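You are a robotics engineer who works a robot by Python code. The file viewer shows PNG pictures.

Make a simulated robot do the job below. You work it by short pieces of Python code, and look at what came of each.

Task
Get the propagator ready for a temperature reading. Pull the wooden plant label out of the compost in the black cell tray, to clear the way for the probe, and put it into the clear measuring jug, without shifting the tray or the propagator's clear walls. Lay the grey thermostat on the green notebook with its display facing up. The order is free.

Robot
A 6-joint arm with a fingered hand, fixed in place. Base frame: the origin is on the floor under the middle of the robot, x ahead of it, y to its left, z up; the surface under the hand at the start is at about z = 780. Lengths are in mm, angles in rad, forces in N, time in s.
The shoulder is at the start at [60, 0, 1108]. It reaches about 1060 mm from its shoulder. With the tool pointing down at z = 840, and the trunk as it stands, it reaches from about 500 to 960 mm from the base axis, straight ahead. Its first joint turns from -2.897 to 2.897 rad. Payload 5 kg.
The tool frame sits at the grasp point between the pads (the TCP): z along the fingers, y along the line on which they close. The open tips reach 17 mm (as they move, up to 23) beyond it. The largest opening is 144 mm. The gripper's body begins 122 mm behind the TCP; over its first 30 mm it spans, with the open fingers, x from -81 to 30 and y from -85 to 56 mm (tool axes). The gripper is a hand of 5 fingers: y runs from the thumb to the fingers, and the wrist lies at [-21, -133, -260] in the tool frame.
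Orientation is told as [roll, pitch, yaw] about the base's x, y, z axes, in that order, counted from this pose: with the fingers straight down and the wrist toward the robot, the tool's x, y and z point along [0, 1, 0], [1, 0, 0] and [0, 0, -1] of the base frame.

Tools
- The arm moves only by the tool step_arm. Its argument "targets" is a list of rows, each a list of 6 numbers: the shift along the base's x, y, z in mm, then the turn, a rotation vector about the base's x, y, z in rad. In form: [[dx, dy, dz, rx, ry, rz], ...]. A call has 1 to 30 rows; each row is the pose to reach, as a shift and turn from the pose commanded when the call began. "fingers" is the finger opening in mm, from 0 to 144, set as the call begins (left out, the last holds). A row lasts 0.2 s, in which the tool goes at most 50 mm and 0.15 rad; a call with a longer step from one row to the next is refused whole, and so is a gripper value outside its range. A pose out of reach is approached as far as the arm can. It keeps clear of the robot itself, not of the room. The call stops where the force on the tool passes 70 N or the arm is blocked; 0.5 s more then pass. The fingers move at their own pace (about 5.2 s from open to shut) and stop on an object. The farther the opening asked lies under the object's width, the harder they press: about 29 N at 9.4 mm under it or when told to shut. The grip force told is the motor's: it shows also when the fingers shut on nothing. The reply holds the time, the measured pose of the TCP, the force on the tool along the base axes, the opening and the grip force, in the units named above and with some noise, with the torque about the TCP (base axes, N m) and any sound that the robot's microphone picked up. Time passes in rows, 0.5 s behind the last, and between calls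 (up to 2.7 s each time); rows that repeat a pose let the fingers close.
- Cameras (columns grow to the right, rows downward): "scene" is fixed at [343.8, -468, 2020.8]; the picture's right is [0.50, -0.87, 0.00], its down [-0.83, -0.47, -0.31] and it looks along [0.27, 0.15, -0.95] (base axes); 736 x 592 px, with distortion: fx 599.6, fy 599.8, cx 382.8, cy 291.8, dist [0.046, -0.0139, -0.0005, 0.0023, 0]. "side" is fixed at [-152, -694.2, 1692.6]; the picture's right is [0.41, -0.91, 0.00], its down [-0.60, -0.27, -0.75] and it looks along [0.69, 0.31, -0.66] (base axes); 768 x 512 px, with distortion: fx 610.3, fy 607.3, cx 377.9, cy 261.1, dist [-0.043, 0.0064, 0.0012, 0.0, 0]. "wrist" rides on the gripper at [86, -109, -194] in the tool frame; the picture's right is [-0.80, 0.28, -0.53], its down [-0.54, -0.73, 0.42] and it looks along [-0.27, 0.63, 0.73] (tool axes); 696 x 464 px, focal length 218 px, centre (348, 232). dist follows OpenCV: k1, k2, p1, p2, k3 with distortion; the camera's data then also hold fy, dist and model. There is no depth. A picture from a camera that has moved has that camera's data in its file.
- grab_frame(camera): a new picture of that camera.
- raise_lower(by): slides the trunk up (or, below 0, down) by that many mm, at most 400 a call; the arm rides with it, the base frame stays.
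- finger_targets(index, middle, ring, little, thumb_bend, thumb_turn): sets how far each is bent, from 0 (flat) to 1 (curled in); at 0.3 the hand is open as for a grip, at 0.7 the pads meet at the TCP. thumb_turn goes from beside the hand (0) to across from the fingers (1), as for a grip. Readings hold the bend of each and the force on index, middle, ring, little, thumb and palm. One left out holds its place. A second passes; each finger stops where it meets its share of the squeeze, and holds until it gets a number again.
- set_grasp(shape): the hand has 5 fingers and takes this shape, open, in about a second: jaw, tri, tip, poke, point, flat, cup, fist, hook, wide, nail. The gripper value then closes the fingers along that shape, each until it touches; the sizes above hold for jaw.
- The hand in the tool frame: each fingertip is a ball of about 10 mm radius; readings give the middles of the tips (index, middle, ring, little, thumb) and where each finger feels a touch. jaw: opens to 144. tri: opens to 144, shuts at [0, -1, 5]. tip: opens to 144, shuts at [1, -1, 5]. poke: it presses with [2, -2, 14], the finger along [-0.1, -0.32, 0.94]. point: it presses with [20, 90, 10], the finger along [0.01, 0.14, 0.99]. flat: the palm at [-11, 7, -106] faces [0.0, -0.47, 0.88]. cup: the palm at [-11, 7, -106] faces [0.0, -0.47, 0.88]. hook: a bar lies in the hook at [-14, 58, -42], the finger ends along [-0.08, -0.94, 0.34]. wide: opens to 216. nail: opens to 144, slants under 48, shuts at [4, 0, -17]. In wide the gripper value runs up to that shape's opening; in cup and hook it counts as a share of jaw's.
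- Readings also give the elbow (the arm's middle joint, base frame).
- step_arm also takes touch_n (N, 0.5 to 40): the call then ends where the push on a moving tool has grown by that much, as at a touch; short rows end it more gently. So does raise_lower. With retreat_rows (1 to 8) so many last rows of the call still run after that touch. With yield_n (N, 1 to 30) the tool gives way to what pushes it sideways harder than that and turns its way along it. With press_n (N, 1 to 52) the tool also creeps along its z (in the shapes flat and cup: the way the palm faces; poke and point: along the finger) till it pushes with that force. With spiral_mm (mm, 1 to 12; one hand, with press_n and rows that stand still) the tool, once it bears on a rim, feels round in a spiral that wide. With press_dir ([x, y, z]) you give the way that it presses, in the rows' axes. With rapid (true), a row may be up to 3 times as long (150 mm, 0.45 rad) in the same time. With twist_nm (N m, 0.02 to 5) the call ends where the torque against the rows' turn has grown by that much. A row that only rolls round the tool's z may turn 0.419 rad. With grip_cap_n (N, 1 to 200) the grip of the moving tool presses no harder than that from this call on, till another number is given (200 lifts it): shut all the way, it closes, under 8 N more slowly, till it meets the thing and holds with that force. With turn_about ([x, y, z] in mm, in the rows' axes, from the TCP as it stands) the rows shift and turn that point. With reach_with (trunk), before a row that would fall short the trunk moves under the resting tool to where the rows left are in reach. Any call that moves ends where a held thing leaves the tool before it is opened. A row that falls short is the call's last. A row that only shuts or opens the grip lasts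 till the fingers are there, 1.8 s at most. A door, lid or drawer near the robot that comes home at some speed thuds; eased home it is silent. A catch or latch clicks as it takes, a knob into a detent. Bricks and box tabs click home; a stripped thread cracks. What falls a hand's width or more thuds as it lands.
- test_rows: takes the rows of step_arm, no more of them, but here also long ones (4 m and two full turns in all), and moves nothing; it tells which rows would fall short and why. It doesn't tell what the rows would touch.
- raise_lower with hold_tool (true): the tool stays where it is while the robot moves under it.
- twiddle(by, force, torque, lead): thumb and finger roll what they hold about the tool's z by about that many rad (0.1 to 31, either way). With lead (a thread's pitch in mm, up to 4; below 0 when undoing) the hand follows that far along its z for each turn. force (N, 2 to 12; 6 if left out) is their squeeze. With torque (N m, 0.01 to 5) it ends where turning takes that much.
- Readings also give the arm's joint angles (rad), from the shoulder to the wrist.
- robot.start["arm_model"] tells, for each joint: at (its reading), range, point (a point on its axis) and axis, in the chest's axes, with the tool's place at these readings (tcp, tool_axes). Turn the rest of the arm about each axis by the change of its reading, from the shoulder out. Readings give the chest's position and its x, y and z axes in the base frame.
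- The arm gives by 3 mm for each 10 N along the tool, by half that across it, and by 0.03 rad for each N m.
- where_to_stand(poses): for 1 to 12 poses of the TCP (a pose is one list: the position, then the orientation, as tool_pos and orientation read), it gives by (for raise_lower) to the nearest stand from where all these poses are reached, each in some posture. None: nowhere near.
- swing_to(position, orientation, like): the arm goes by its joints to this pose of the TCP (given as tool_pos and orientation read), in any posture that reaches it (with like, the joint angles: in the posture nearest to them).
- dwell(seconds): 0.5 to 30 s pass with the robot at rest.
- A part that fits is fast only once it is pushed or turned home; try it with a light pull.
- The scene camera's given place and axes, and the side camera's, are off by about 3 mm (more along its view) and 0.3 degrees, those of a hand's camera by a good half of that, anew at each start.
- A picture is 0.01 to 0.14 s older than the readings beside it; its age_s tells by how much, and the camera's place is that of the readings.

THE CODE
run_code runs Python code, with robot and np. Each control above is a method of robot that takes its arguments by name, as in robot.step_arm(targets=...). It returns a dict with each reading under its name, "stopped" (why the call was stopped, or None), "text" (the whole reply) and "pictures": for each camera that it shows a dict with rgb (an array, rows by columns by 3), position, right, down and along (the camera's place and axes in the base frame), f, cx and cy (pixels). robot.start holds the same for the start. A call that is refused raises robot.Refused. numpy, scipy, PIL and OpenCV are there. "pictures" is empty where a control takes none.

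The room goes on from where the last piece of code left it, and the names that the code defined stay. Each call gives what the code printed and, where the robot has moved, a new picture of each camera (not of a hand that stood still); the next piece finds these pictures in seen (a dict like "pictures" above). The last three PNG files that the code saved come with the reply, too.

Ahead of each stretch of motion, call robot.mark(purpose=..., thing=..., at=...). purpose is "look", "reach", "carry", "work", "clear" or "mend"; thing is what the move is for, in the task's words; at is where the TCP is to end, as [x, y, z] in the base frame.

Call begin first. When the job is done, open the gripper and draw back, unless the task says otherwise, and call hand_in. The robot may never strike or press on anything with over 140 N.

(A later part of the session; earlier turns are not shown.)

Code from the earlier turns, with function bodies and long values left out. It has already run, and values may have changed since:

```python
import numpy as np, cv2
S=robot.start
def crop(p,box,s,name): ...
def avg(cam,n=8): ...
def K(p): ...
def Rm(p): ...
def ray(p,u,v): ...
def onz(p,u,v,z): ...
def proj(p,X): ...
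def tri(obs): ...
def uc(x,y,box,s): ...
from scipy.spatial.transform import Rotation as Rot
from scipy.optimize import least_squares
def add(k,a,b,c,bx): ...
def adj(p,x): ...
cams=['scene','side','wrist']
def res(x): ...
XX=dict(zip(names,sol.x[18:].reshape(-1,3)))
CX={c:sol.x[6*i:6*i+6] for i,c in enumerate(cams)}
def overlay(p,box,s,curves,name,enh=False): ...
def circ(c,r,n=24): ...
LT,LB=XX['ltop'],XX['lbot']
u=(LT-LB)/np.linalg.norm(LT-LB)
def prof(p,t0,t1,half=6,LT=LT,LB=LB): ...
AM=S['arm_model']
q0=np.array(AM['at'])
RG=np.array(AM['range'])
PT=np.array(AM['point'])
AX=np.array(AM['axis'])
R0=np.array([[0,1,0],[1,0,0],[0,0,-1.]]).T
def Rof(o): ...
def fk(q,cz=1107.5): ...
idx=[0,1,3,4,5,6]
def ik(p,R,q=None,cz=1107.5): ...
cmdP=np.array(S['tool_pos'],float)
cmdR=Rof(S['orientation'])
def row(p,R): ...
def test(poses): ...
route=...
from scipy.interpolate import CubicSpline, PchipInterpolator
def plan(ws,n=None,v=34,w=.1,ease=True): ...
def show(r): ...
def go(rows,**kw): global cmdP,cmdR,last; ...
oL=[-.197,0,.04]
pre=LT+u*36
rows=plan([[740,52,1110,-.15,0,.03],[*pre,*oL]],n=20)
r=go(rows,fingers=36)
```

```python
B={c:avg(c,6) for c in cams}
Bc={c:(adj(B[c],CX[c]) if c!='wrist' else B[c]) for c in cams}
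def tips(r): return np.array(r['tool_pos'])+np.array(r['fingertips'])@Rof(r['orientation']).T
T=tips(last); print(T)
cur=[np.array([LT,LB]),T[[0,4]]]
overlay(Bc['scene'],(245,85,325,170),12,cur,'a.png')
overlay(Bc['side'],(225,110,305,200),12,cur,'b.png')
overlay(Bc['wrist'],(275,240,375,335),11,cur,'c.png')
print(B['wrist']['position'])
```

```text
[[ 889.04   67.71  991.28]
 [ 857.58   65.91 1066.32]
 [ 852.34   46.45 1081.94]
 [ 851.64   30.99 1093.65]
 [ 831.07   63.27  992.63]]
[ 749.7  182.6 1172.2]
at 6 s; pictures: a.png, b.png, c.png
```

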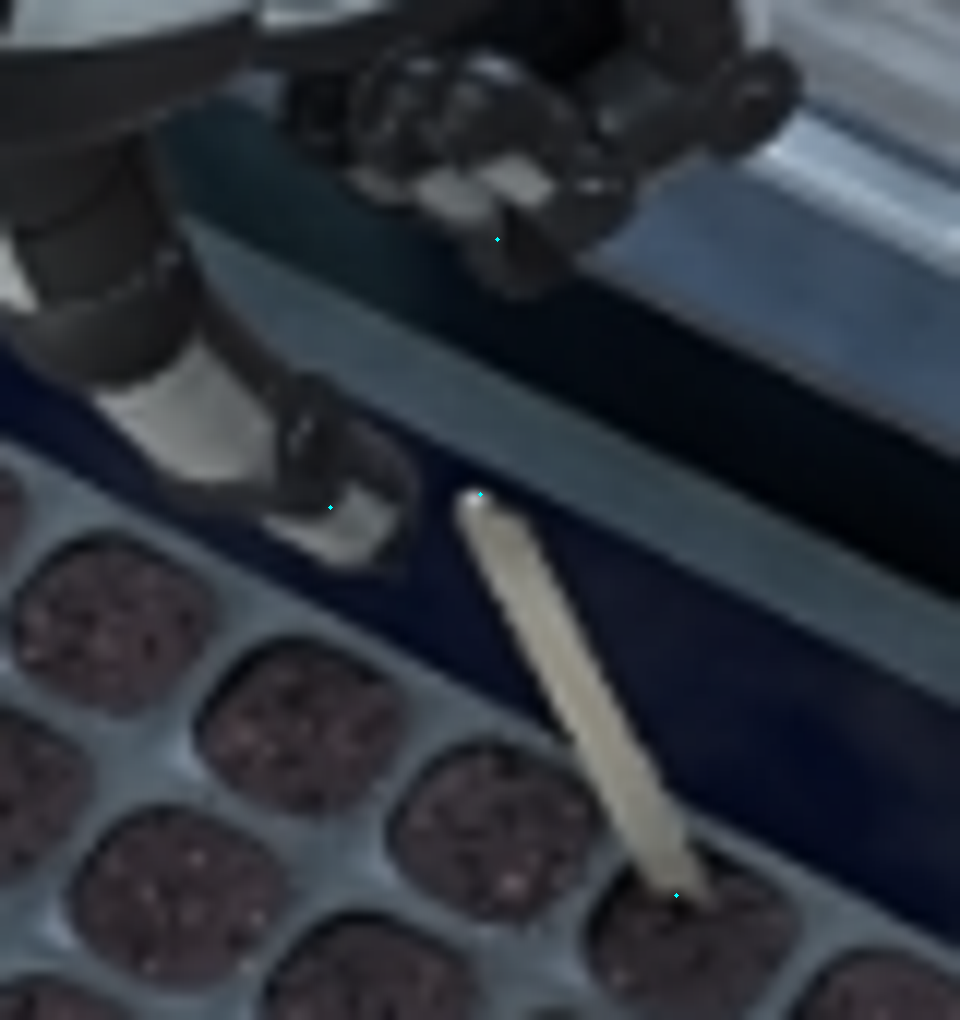

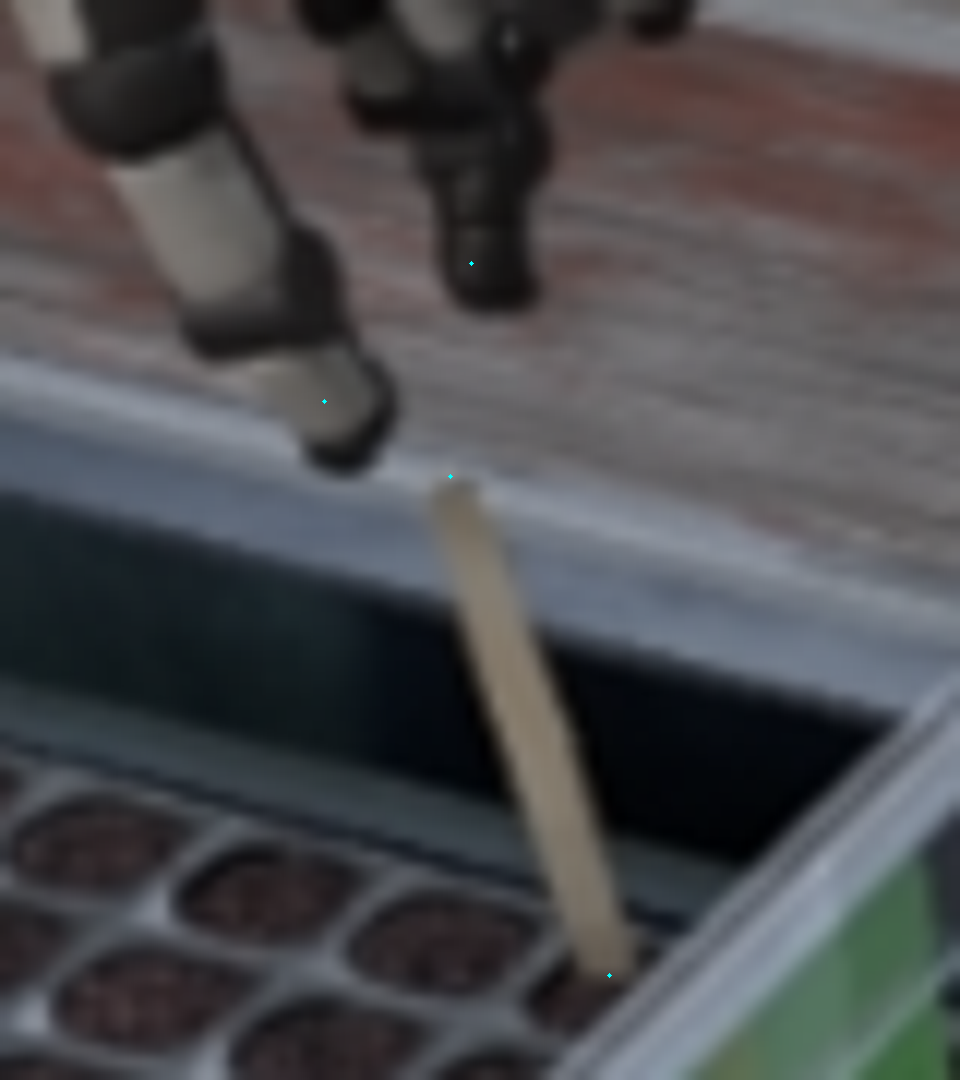

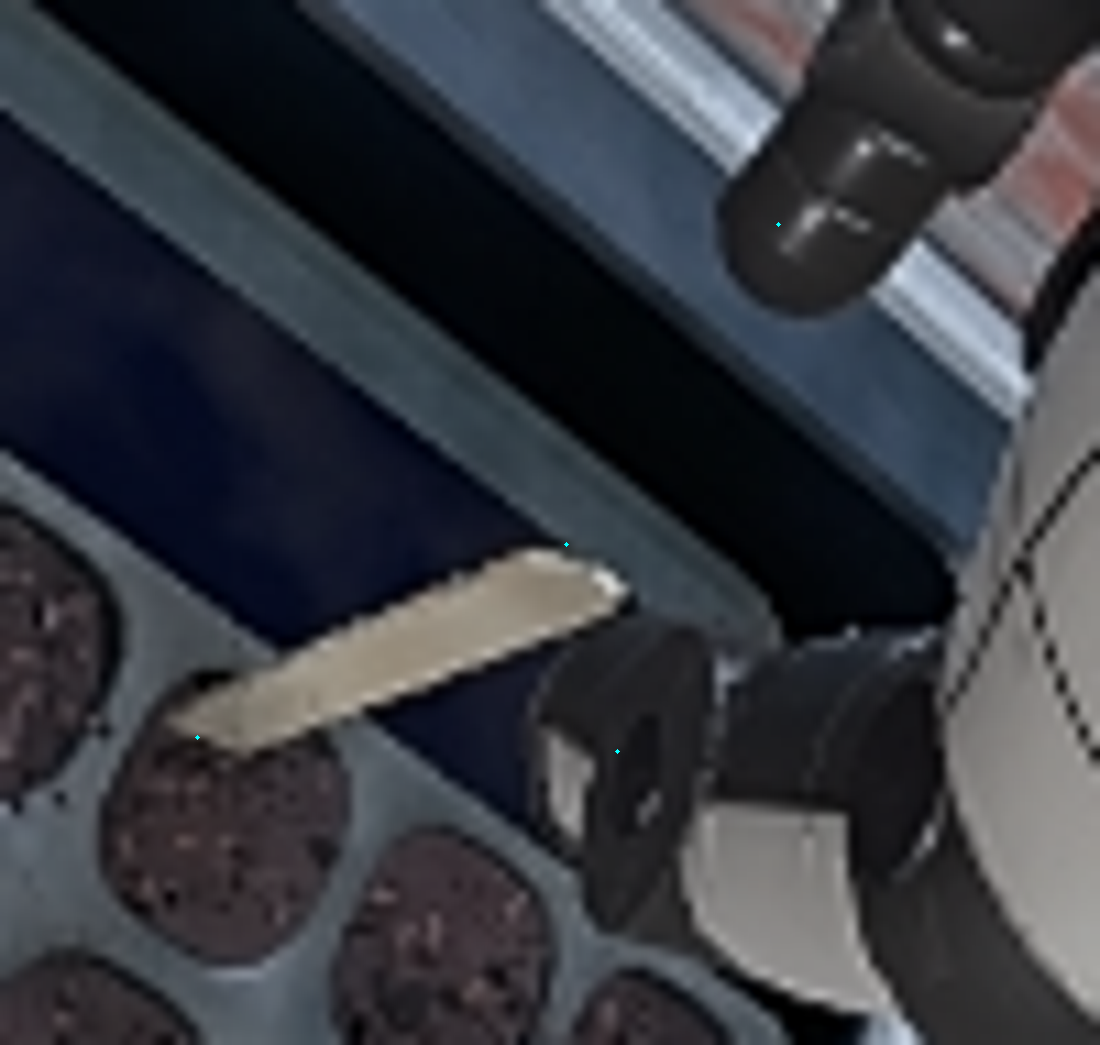

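```python
bx=[((245,85),12),((225,110),12),((275,240),11)]
def t3(a,b,c): return tri([(Bc[n],*uc(*q,*bb)) for n,q,bb in zip(cams,(a,b,c),bx)])
print('idx',t3((517,245),(490,268),(800,240)),T[0])
print('thb',t3((350,503),(340,410),(625,760)),T[4])
print('top',t3((480,494),(452,476),(585,565)),LT)
print('bot',t3((678,896),(608,976),(205,738)),LB)
print([onz(Bc['wrist'],*uc(*q,*bx[2]),851) for q in[(165,720),(245,756)]])
print([onz(Bc['wrist'],*uc(*q,*bx[2]),957) for q in[(520,550),(620,606)]])
```

```text
idx (array([889.8,  64.1, 991. ]), [[0.1, 0.1], [-0.1, -0.1], [0.0, -0.1]]) [889.04  67.71 991.28]
thb (array([832.7,  61. , 991. ]), [[-0.1, 0.7], [-0.0, -0.3], [0.4, -1.0]]) [831.07  63.27 992.63]
top (array([858.9,  56.9, 963.7]), [[0.1, 0.3], [-0.0, -0.3], [-0.2, -0.2]]) [860.49  58.48 961.59]
bot (array([860.1,  35.9, 851.6]), [[-0.0, -0.0], [0.2, -0.2], [-0.3, 0.2]]) [860.26  36.33 850.95]
[array([859.78,  41.99, 851.  ]), array([861.83,  28.34, 851.  ])]
[array([859.1 ,  60.75, 957.  ]), array([861.03,  46.2 , 957.  ])]
at 6 s; pictures: none, as the robot has not moved
```

```python
LT2=np.array([858.3,58.5,964.]);LB2=np.array([859.8,37.3,852.]); u=(LT2-LB2)/np.linalg.norm(LT2-LB2)
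z=-u; y=np.array([np.cos(.13),np.sin(.13),0]); y-=z*(y@z); y/=np.linalg.norm(y); RL=np.c_[np.cross(y,z),y,z]
oL=Rot.from_matrix(RL@R0.T).as_euler('xyz'); print(oL)
G=LT2-18*u-RL@[1,-1,5]; print(G)
robot.mark(purpose='reach',thing='wooden plant label',at=G.tolist())
r=go(plan([[*(G+u*25),*oL],[*G,*oL]],n=6),fingers=16)
if not r['stopped'] and np.linalg.norm(r['wrist_force'])<3:
    r=go(np.zeros((1,6)),fingers=0,grip_cap_n=20)
```

```text
[-0.19  0.01  0.13]
[859.59  55.24 951.4 ]
time_s: 8.1
tool_pos: [860.8, 55.2, 950.6]
orientation: [-0.188, 0.011, 0.133]
wrist_force: [1.0, -0.8, -0.8]
wrist_torque: [-0.01, -0.02, 0.01]
width: 13.3
gripper_force: 0.1
shape: tip
bend: [0.64, 0.93, 0.95, 0.96, 0.66, 1.0]
finger forces: [0.0, 0.0, 0.0, 0.1, 0.0, 0.0]
fingertips: [[1.2, 18.2, 6.4], [-11.4, -4.4, -67.1], [-34.8, -9.9, -79.3], [-52.0, -12.4, -87.8], [0.2, -19.0, 3.7]]
joint angles: [-0.098, 0.771, 0.0, 1.187, -0.417, 0.637, -0.087]
elbow: [332.4, 24.8, 1332.9]
joints allow a turn about the tool's z of: [1.222, -0.873]
trunk travel left (down, up): [-517.0, 73.0]
chest position: [2.0, 1.5, 1107.1]
chest axes: [[1.0, 0.0, -0.0018], [0.0, 1.0, -0.0006], [0.0018, 0.0006, 1.0]]
time_s: 9.2
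tool_pos: [860.8, 55.2, 950.2]
orientation: [-0.188, 0.011, 0.131]
wrist_force: [-0.4, 0.2, -0.1]
mean force: [-0.26, 0.03, 0.15]
wrist_torque: [-0.02, -0.05, 0.04]
width: 0.0
gripper_force: 20.0
shape: tip
bend: [0.69, 0.94, 0.96, 0.97, 0.7, 1.0]
finger forces: [13.4, 0.1, 0.0, 0.1, 13.2, 0.0]
fingertips: [[1.6, 7.3, 5.6], [-11.8, -4.7, -70.1], [-35.4, -10.2, -81.1], [-51.0, -10.7, -90.0], [0.0, -10.3, 4.6]]
touch: [[2.0, 0.0, 6.7], -, -, -, [-0.8, -1.5, 4.3]]
joint angles: [-0.098, 0.771, 0.0, 1.189, -0.417, 0.637, -0.086]
elbow: [332.4, 24.8, 1332.9]
joints allow a turn about the tool's z of: [1.222, -0.873]
trunk travel left (down, up): [-517.0, 73.0]
chest position: [2.1, 1.5, 1107.1]
chest axes: [[1.0, 0.0, -0.0019], [0.0, 1.0, -0.0006], [0.0019, 0.0006, 1.0]]
at 9 s; pictures: scene, wrist, side
```

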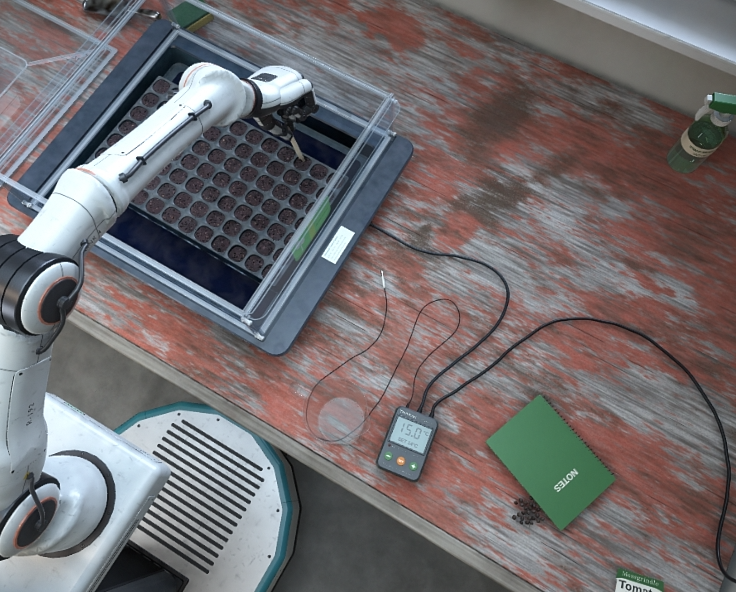

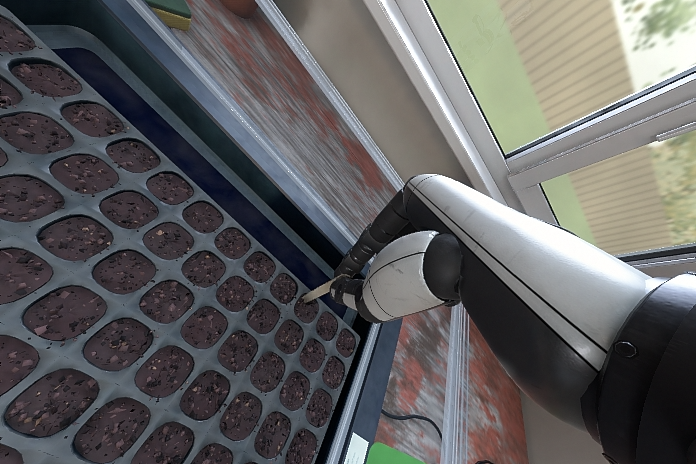

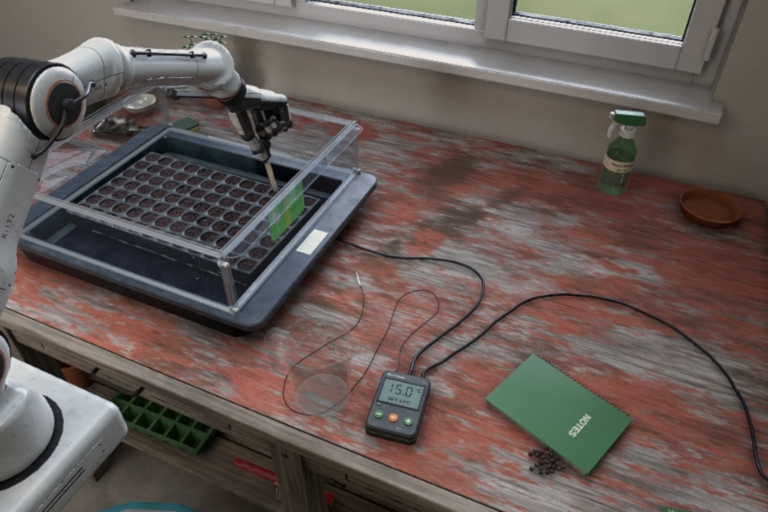

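```python
E=cmdP+u*70
robot.mark(purpose='work',thing='wooden plant label',at=E.tolist())
r=go([np.r_[u*s,0,0,0] for s in np.linspace(5,70,14)],touch_n=10)
B={c:avg(c,6) for c in cams}
Bc={c:(adj(B[c],CX[c]) if c!='wrist' else B[c]) for c in cams}
crop(Bc['scene'],(245,85,325,170),12,'a.png')
crop(Bc['side'],(225,110,305,200),12,'b.png')
crop(Bc['wrist'],(275,240,375,335),11,'c.png')
```

```text
time_s: 12.4
tool_pos: [859.2, 69.9, 1020.1]
orientation: [-0.188, 0.011, 0.131]
wrist_force: [-0.9, -0.2, -0.4]
wrist_torque: [-0.06, 0.01, -0.03]
width: 0.0
gripper_force: 19.8
shape: tip
bend: [0.69, 1.0, 1.0, 1.0, 0.7, 1.0]
finger forces: [19.1, 0.0, 0.0, 0.1, 18.9, 0.0]
fingertips: [[1.6, 7.3, 5.6], [-12.2, -3.2, -83.1], [-34.9, -6.2, -93.5], [-51.7, -6.4, -100.3], [-0.3, -9.9, 3.6]]
touch: [[1.2, 0.6, 5.3], -, -, -, [0.8, -1.9, 5.0]]
joint angles: [-0.119, 0.719, 0.0, 1.105, -0.436, 0.796, -0.152]
elbow: [323.4, 30.5, 1350.3]
joints allow a turn about the tool's z of: [1.222, -0.873]
trunk travel left (down, up): [-517.0, 73.0]
chest position: [1.9, 1.5, 1107.1]
chest axes: [[1.0, 0.0, -0.0017], [0.0, 1.0, -0.0007], [0.0017, 0.0007, 1.0]]
at 12 s; pictures: scene, wrist, side, a.png, b.png, c.png
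```

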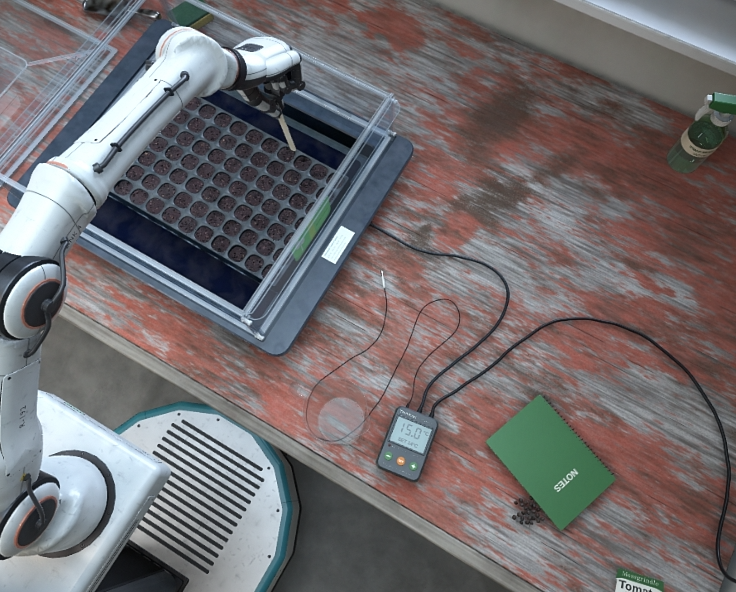

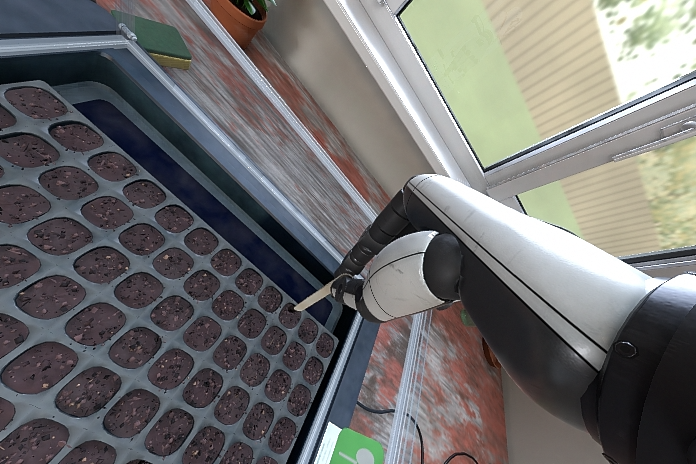

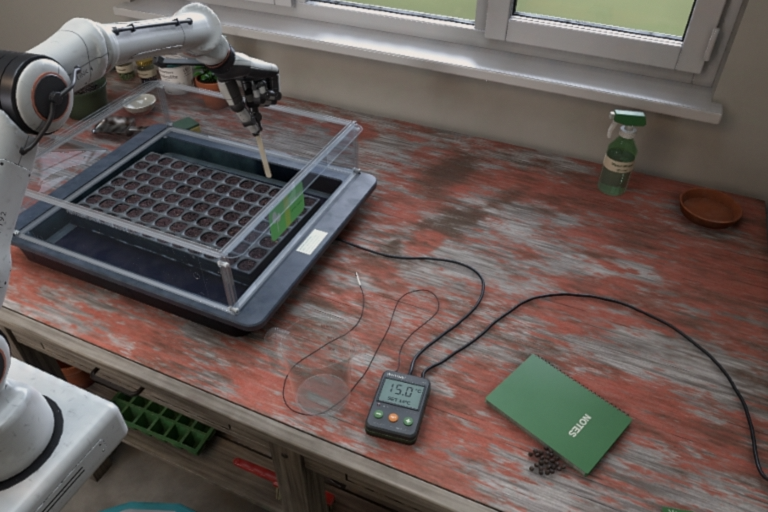

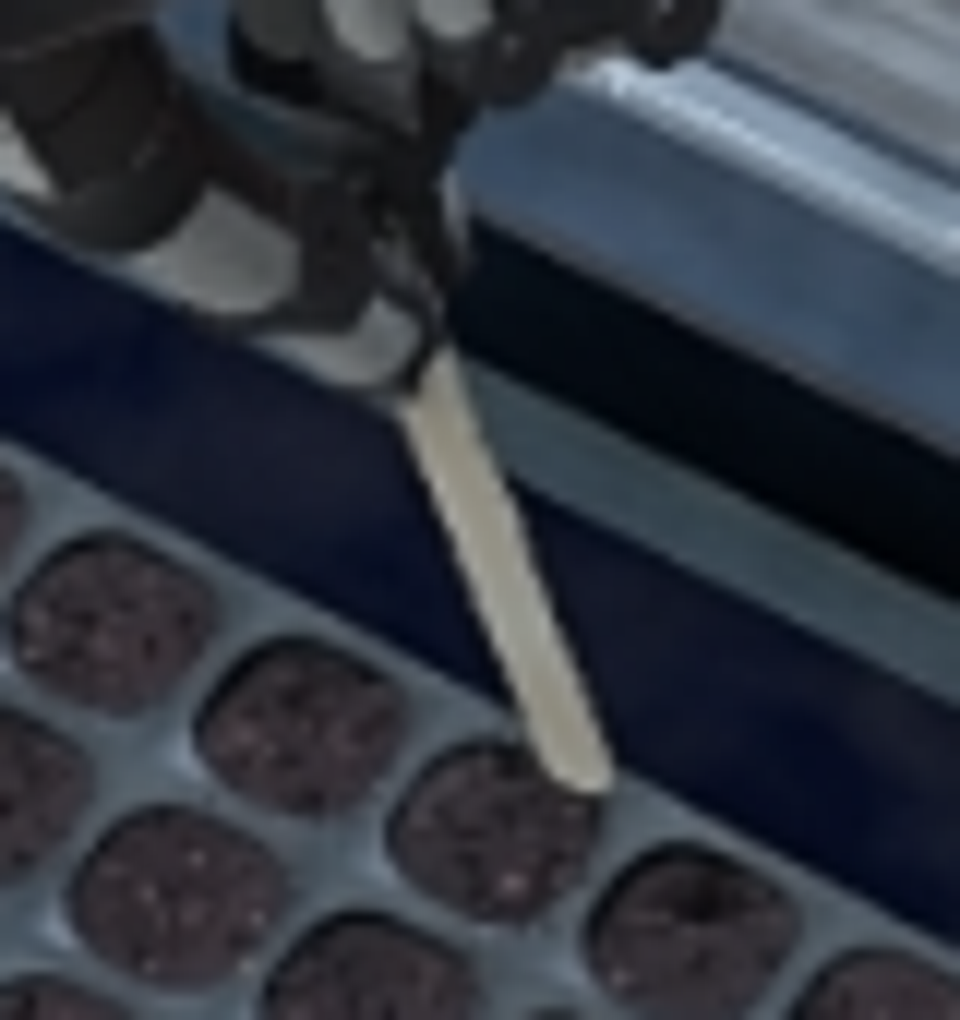

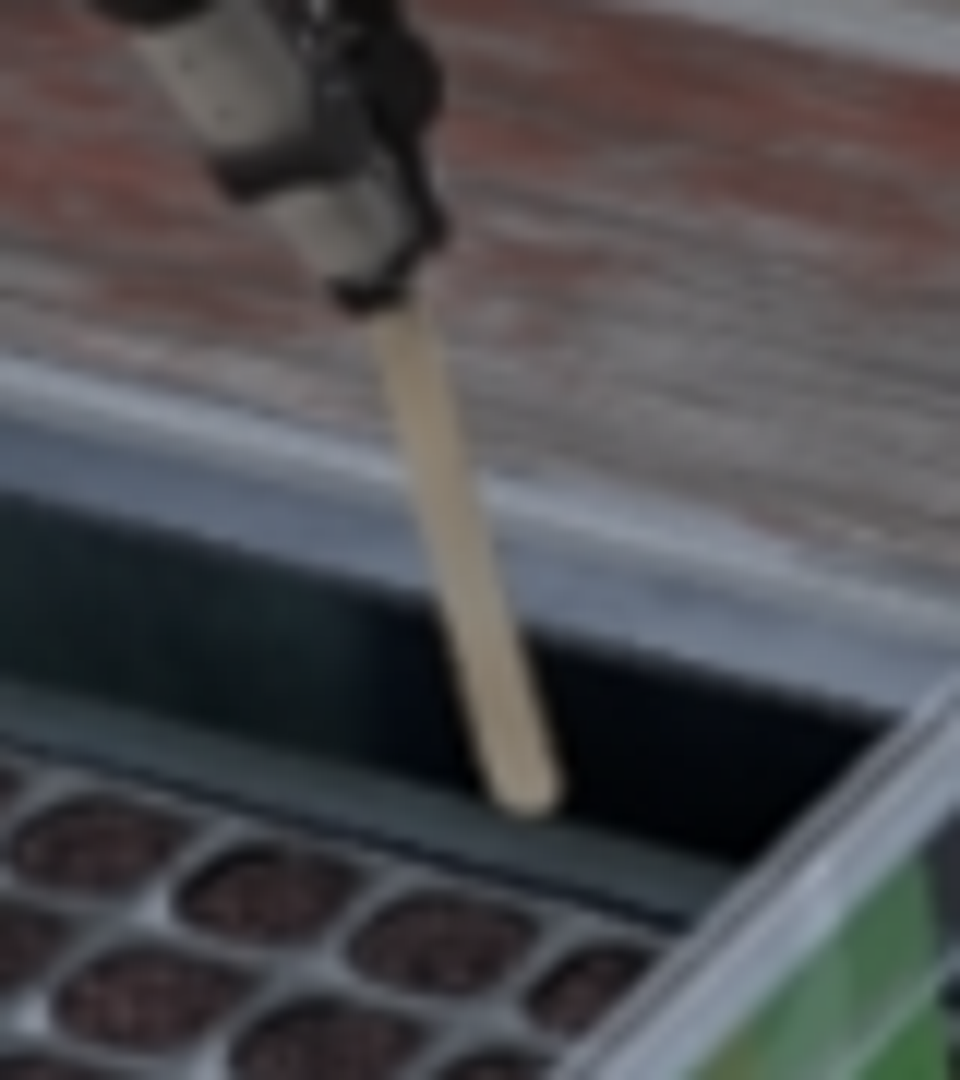

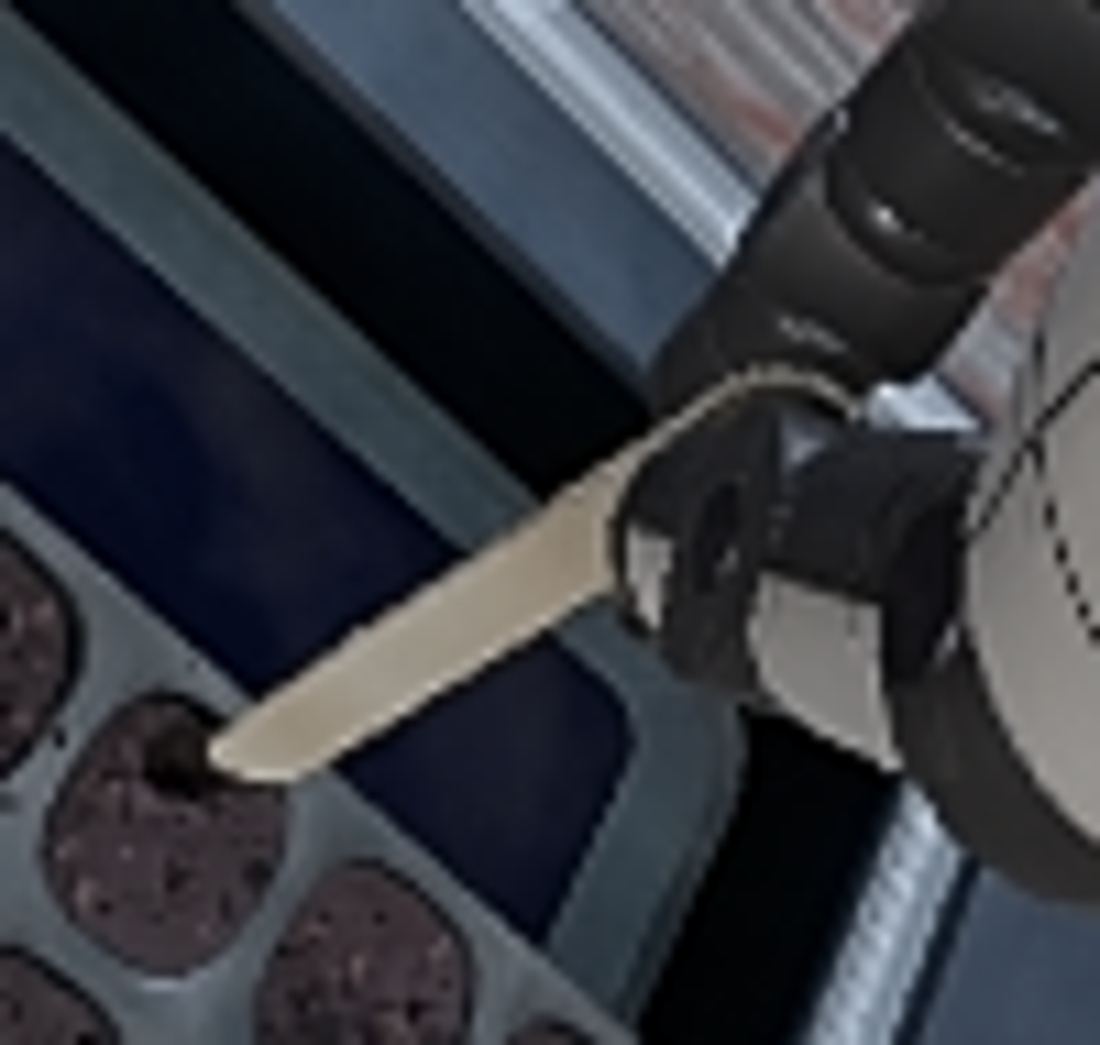

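```python
Eb,e=t3((592,793),(533,818),(232,772)); print(Eb,e)
tipT=Rof(last['orientation']).T@(Eb-last['tool_pos']); print(tipT)
JC=np.array([420.5,-324.5])
oJ=[0,.14,-1.15]; RJ=Rof(oJ)
end=np.array([*JC,0.])+np.array([0,0,792-(RJ@tipT)[2]]); print(end,end+RJ@tipT)
ws=[[810,55,1135,-.12,0,.03],[715,-30,1178,-.04,.02,-.25],[560,-195,1178,0,.08,-.75],[440,-308,1120,0,.13,-1.1],[*JC,1040,*oJ],[*end,*oJ]]
rows=plan(ws,n=30)
q=np.array(last['joint angles']);pv=np.zeros(6)
for rw in rows:
    p=cmdP+rw[:3];R=Rot.from_rotvec(rw[3:]).as_matrix()@cmdR
    q,e=ik(p,R,q); print(p.round(0),(p+R@tipT).round(0),q,round(e,1),np.linalg.norm((rw-pv)[:3]).round(0),np.linalg.norm((rw-pv)[3:]).round(2));pv=rw
print(robot.test_rows(targets=rows.tolist())['text'])
```

```text
[851.2  42.7 892.6] [[-0.3, 0.2], [0.1, -0.0], [0.4, -0.4]]
[ -1.61 -10.08 130.21]
[ 420.5  -324.5   919.53] [ 407.53 -299.46  792.  ]
[ 858.   68. 1025.] [850.  41. 897.] [-0.12  0.72  0.    1.1  -0.43  0.8  -0.15] 0.0 5.0 0.0
[ 855.   68. 1036.] [847.  42. 908.] [-0.12  0.7   0.    1.1  -0.43  0.82 -0.16] 0.0 11.0 0.01
[ 851.   67. 1052.] [843.  42. 924.] [-0.12  0.68  0.    1.1  -0.43  0.85 -0.18] 0.0 17.0 0.01
[ 844.   66. 1074.] [836.  42. 946.] [-0.11  0.64  0.    1.1  -0.43  0.89 -0.18] 0.0 23.0 0.02
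[ 834.   63. 1098.] [826.  41. 970.] [-0.11  0.6   0.    1.11 -0.43  0.93 -0.18] 0.0 27.0 0.03
[ 821.   59. 1122.] [812.  39. 994.] [-0.1   0.55  0.    1.13 -0.44  0.96 -0.17] 0.0 28.0 0.04
[ 803.   51. 1142.] [ 793.   35. 1012.] [-0.1   0.49  0.    1.18 -0.45  0.99 -0.14] 0.0 27.0 0.05
[ 778.   32. 1158.] [ 767.   20. 1028.] [-0.07  0.4   0.    1.26 -0.46  1.   -0.09] 0.0 35.0 0.07
[ 750.    6. 1171.] [ 738.   -3. 1041.] [-0.04  0.32  0.    1.34 -0.47  1.01 -0.03] 0.0 41.0 0.09
[ 723.  -23. 1178.] [ 709.  -27. 1048.] [ 0.    0.24  0.    1.43 -0.49  1.02  0.02] 0.0 40.0 0.09
[ 697.  -48. 1178.] [ 682.  -49. 1048.] [ 0.04  0.18  0.    1.51 -0.51  1.02  0.08] 0.0 36.0 0.08
[ 672.  -74. 1178.] [ 656.  -73. 1048.] [ 0.08  0.12  0.    1.58 -0.52  1.03  0.12] 0.0 37.0 0.08
[ 647. -102. 1178.] [ 631.  -98. 1048.] [ 0.13  0.07  0.    1.63 -0.54  1.04  0.16] 0.0 37.0 0.08
[ 622. -129. 1178.] [ 606. -123. 1049.] [ 0.18  0.02  0.    1.68 -0.55  1.05  0.2 ] 0.0 37.0 0.08
[ 597. -157. 1178.] [ 580. -148. 1049.] [ 0.24 -0.02  0.    1.73 -0.57  1.07  0.22] 0.0 37.0 0.08
[ 572. -183. 1178.] [ 555. -172. 1049.] [ 0.29 -0.06  0.    1.76 -0.57  1.09  0.24] 0.0 36.0 0.08
[ 546. -209. 1177.] [ 530. -195. 1048.] [ 0.35 -0.09  0.    1.8  -0.58  1.1   0.25] 0.0 37.0 0.08
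[ 517. -237. 1170.] [ 501. -220. 1042.] [ 0.42 -0.12  0.    1.84 -0.58  1.1   0.27] 0.0 41.0 0.09
[ 488. -264. 1158.] [ 473. -245. 1030.] [ 0.5  -0.14  0.    1.89 -0.58  1.09  0.29] 0.0 42.0 0.09
[ 462. -288. 1142.] [ 448. -267. 1014.] [ 0.57 -0.15  0.    1.93 -0.58  1.06  0.31] 0.0 39.0 0.07
[ 443. -305. 1124.] [ 429. -282.  996.] [ 0.62 -0.16  0.    1.98 -0.57  1.02  0.34] 0.0 31.0 0.05
[ 431. -316. 1098.] [ 417. -292.  971.] [ 0.65 -0.15  0.    2.03 -0.56  0.95  0.38] 0.0 31.0 0.03
[ 422. -323. 1060.] [ 409. -298.  932.] [ 0.68 -0.12  0.    2.1  -0.56  0.85  0.45] 0.0 40.0 0.02
[ 420. -324. 1023.] [ 408. -299.  896.] [ 0.68 -0.08  0.    2.15 -0.57  0.75  0.53] 0.0 36.0 0.0
[ 420. -324.  993.] [ 408. -299.  866.] [ 0.68 -0.04  0.    2.19 -0.59  0.66  0.61] 0.0 30.0 0.0
[ 420. -324.  968.] [ 408. -299.  840.] [ 0.68 -0.    0.    2.22 -0.62  0.59  0.68] 0.0 25.0 0.0
[ 420. -324.  948.] [ 408. -299.  820.] [ 0.68  0.03  0.    2.24 -0.65  0.53  0.75] 0.0 20.0 0.0
[ 420. -324.  933.] [ 408. -299.  805.] [ 0.68  0.06  0.    2.25 -0.68  0.49  0.81] 0.0 15.0 0.0
[ 420. -324.  923.] [ 408. -299.  796.] [ 0.68  0.08  0.    2.26 -0.71  0.47  0.85] 0.0 9.0 0.0
[ 420. -324.  920.] [ 408. -299.  792.] [ 0.68  0.09  0.    2.26 -0.72  0.46  0.87] 0.0 4.0 0.0
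every row is in reach
fingertips at the last pose, as now bent (base frame): [[425.0, -329.0, 913.0], [413.0, -337.0, 1003.0], [391.0, -345.0, 1013.0], [376.0, -352.0, 1020.0], [417.0, -316.0, 917.0]]
at 12 s; pictures: scene, wrist, side
```

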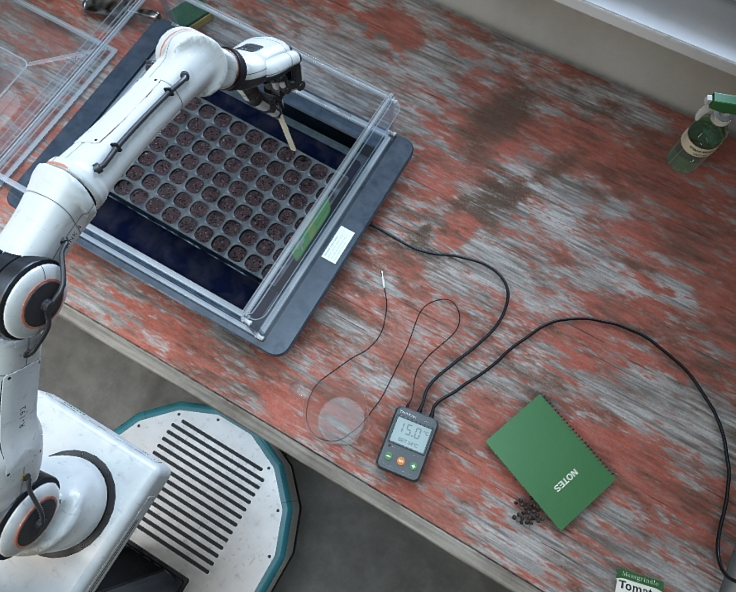

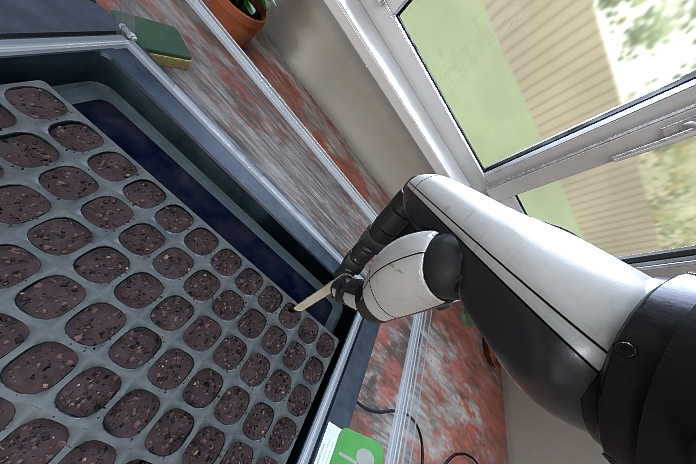

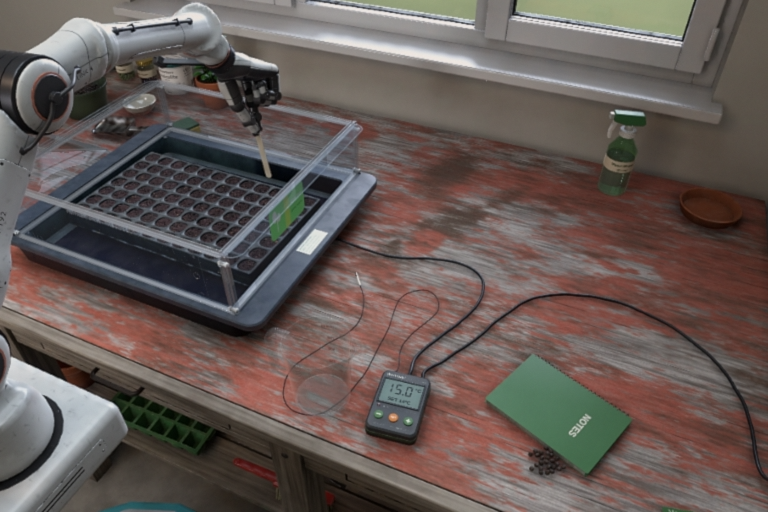

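```python
oJ=[0,.08,-1.2]; RJ=Rof(oJ)
end=np.array([*JC,797-(RJ@tipT)[2]]); print(end,end+RJ@tipT)
ws=[[810,55,1132,-.12,0,.03],[715,-30,1172,-.04,.02,-.25],[560,-195,1172,0,.05,-.78],[440,-308,1120,0,.075,-1.14],[*JC,1040,*oJ],[*end,*oJ]]
rows=plan(ws,n=30)
t=robot.test_rows(targets=rows.tolist())['text']; print(t)
assert t.startswith('every row')
robot.mark(purpose='carry',thing='wooden plant label into the clear measuring jug',at=(end-[0,0,12]).tolist())
r=go(rows)
B={c:avg(c,6) for c in cams}
Bc={c:(adj(B[c],CX[c]) if c!='wrist' else B[c]) for c in cams}
cur=[circ([*JC,784],47),circ([*JC,924],59),[np.array(r['tool_pos'])+Rof(r['orientation'])@tipT]]
overlay(Bc['wrist'],(200,170,440,400),5,cur,'a.png')
overlay(Bc['side'],(230,240,450,450),5,cur,'b.png')
```

```text
[ 420.5  -324.5   925.99] [ 411.58 -306.02  797.  ]
every row is in reach
fingertips at the last pose, as now bent (base frame): [[425.0, -330.0, 920.0], [411.0, -332.0, 1010.0], [388.0, -338.0, 1020.0], [372.0, -344.0, 1027.0], [417.0, -316.0, 923.0]]
time_s: 18.6
tool_pos: [421.2, -325.6, 926.6]
orientation: [0.002, 0.082, -1.197]
wrist_force: [-0.8, -0.5, 0.4]
wrist_torque: [-0.01, 0.0, -0.03]
width: 0.0
gripper_force: 20.3
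shape: tip
bend: [0.69, 1.0, 1.0, 1.0, 0.71, 1.0]
finger forces: [19.3, 0.0, 0.0, 0.1, 19.2, 0.0]
fingertips: [[1.6, 7.3, 5.6], [-12.2, -3.2, -83.1], [-34.9, -6.2, -93.5], [-51.7, -6.4, -100.3], [-0.3, -9.9, 3.6]]
touch: [[1.3, 0.1, 5.1], -, -, -, [1.0, -1.1, 5.2]]
joint angles: [0.651, 0.056, 0.0, 2.297, -0.897, 0.468, 1.094]
elbow: [105.0, -37.6, 1459.0]
joints allow a turn about the tool's z of: [3.316, -0.175]
trunk travel left (down, up): [-517.0, 73.0]
chest position: [-0.6, -0.2, 1107.3]
chest axes: [[1.0, 0.0, -0.0005], [0.0, 1.0, 0.0004], [0.0005, -0.0004, 1.0]]
at 19 s; pictures: scene, wrist, side, a.png, b.png
```

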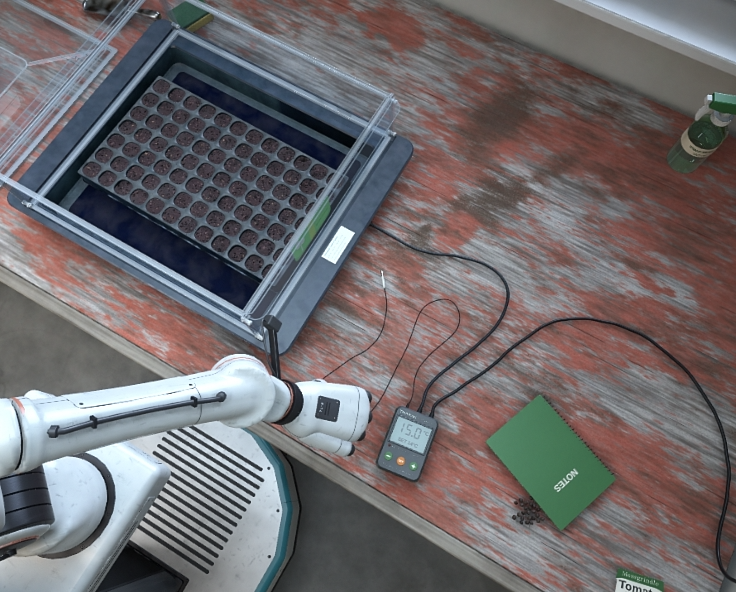

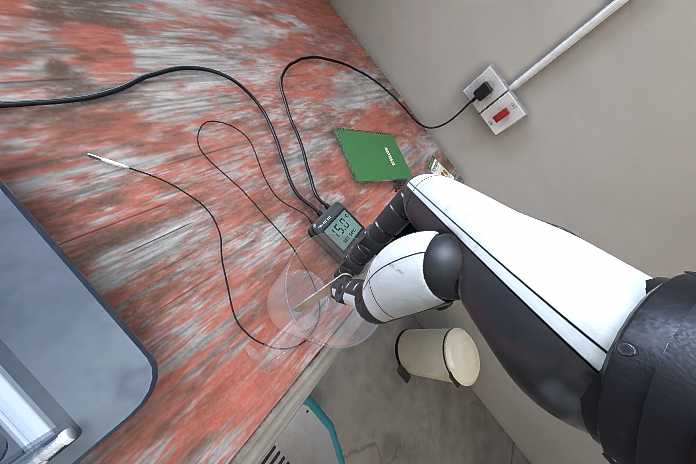

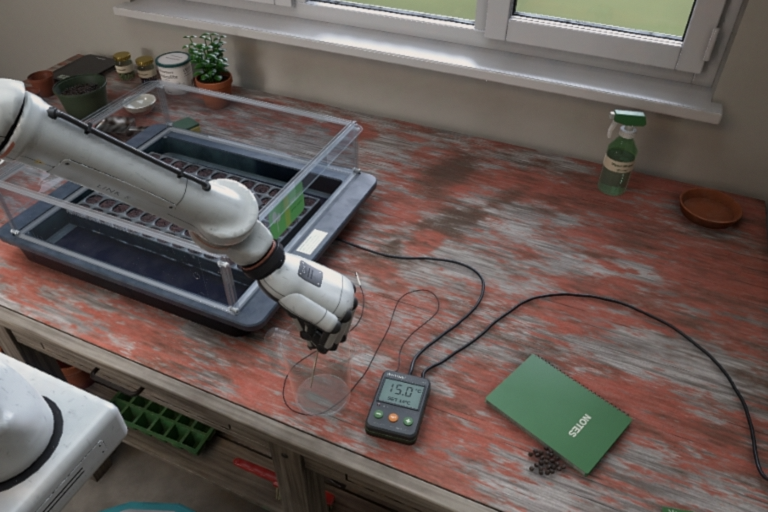

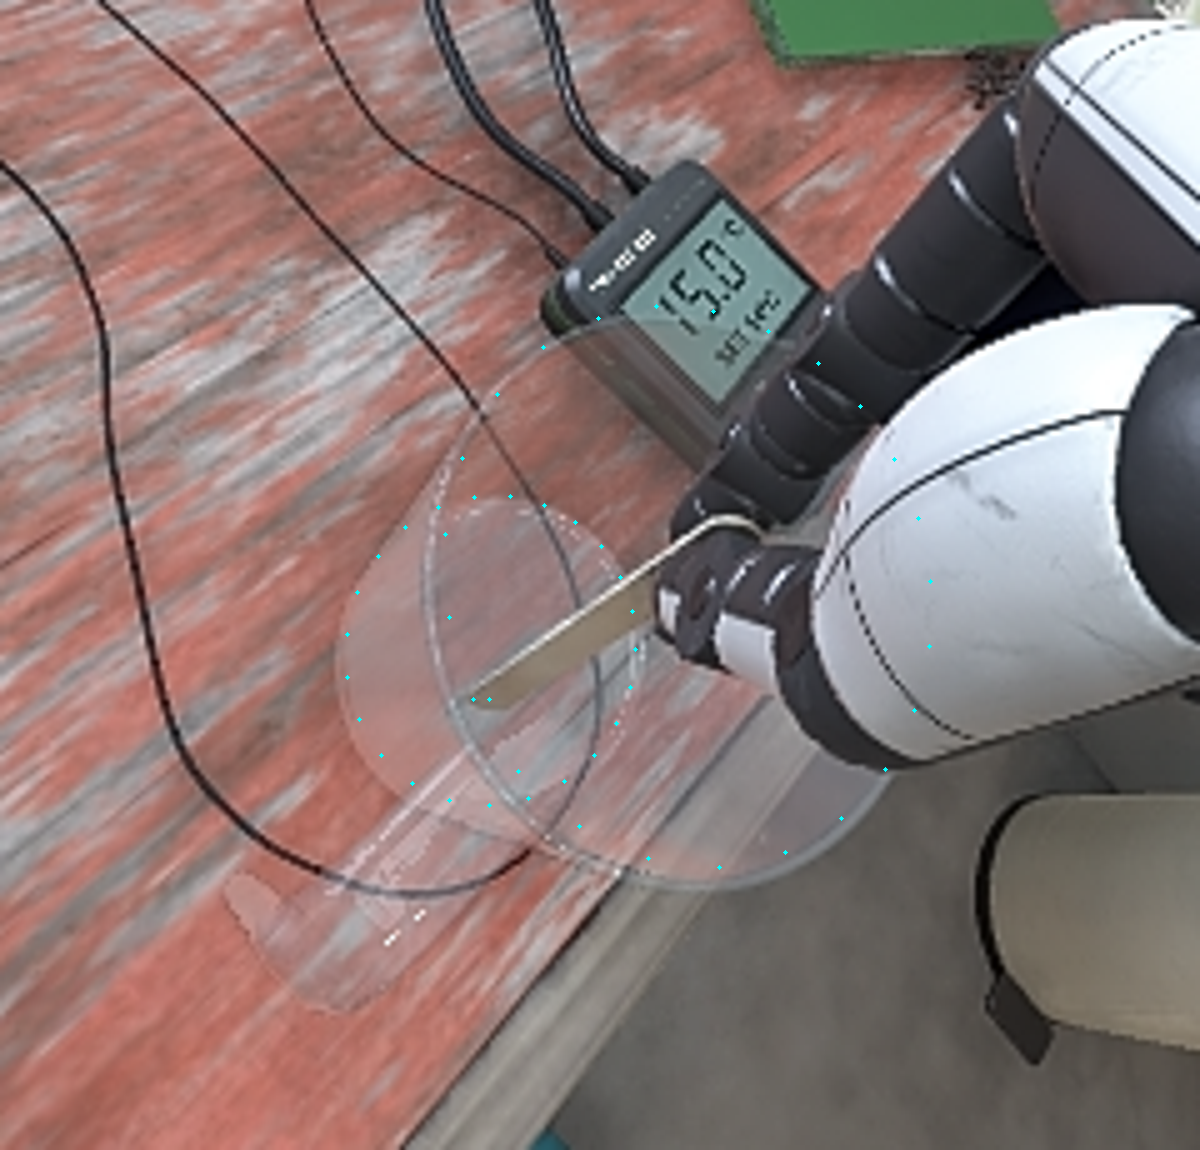

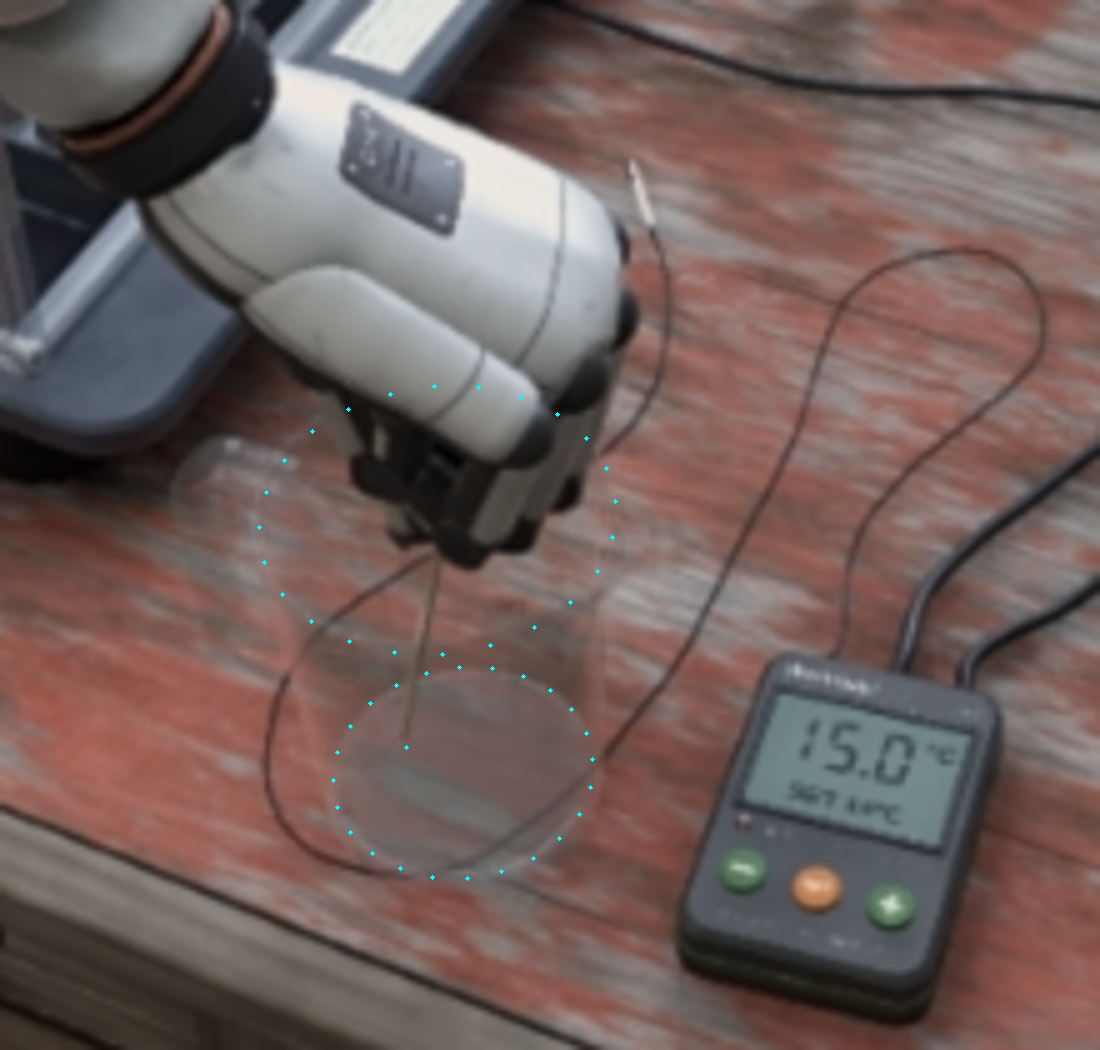

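```python
W2=Bc['wrist']; 
r=go([[0,0,-s,0,0,0] for s in (4,7.5,10,12,13.5,15,16)],touch_n=2)
robot.mark(purpose='clear',thing='wooden plant label',at=cmdP.tolist())
r=go(np.zeros((1,6)),fingers=30)
B={c:avg(c,4) for c in cams}
Bc={c:(adj(B[c],CX[c]) if c!='wrist' else B[c]) for c in cams}
overlay(Bc['wrist'],(200,170,440,400),5,[],'a.png')
overlay(Bc['side'],(230,240,450,450),5,[],'b.png')
overlay(W2,(295,190,385,275),12,[[XX['d%d'%i] for i in range(4)]],'c.png')
```

```text
time_s: 21.0
tool_pos: [419.6, -323.6, 911.2]
orientation: [0.002, 0.082, -1.198]
wrist_force: [0.3, -0.1, -0.2]
wrist_torque: [0.01, 0.05, -0.03]
width: 0.0
gripper_force: 20.1
shape: tip
bend: [0.69, 1.0, 1.0, 1.0, 0.71, 1.0]
finger forces: [19.1, 0.1, 0.0, 0.0, 19.2, 0.0]
fingertips: [[1.6, 7.3, 5.6], [-12.2, -3.2, -83.1], [-34.9, -6.2, -93.5], [-51.7, -6.4, -100.3], [-0.3, -9.9, 3.6]]
touch: [[1.6, 0.3, 4.5], -, -, -, [0.7, -1.0, 5.4]]
joint angles: [0.649, 0.087, 0.0, 2.311, -0.976, 0.433, 1.199]
elbow: [112.5, -39.3, 1456.7]
joints allow a turn about the tool's z of: [3.316, -0.175]
trunk travel left (down, up): [-517.0, 73.0]
chest position: [-0.6, -0.2, 1107.3]
chest axes: [[1.0, 0.0, -0.0005], [0.0, 1.0, 0.0003], [0.0005, -0.0003, 1.0]]
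time_s: 22.7
tool_pos: [419.6, -323.6, 911.4]
orientation: [0.002, 0.082, -1.198]
wrist_force: [-0.5, 0.5, 1.0]
mean force: [-0.08, -0.06, -0.2]
wrist_torque: [0.0, -0.01, -0.02]
width: 32.2
gripper_force: 0.0
shape: tip
bend: [0.61, 0.94, 0.95, 0.97, 0.61, 1.0]
finger forces: [0.1, 0.0, 0.0, 0.0, 0.0, 0.0]
fingertips: [[-0.2, 26.1, 6.5], [-12.8, -4.2, -70.0], [-34.5, -8.6, -79.8], [-52.5, -10.4, -90.3], [0.4, -26.1, 3.8]]
joint angles: [0.651, 0.087, 0.0, 2.311, -0.976, 0.431, 1.199]
elbow: [113.9, -41.7, 1459.5]
joints allow a turn about the tool's z of: [3.316, -0.175]
trunk travel left (down, up): [-517.0, 73.0]
chest position: [-0.6, -0.2, 1107.3]
chest axes: [[1.0, 0.0, -0.0004], [0.0, 1.0, 0.0003], [0.0004, -0.0003, 1.0]]
at 23 s; pictures: scene, wrist, side, a.png, b.png, c.png
```

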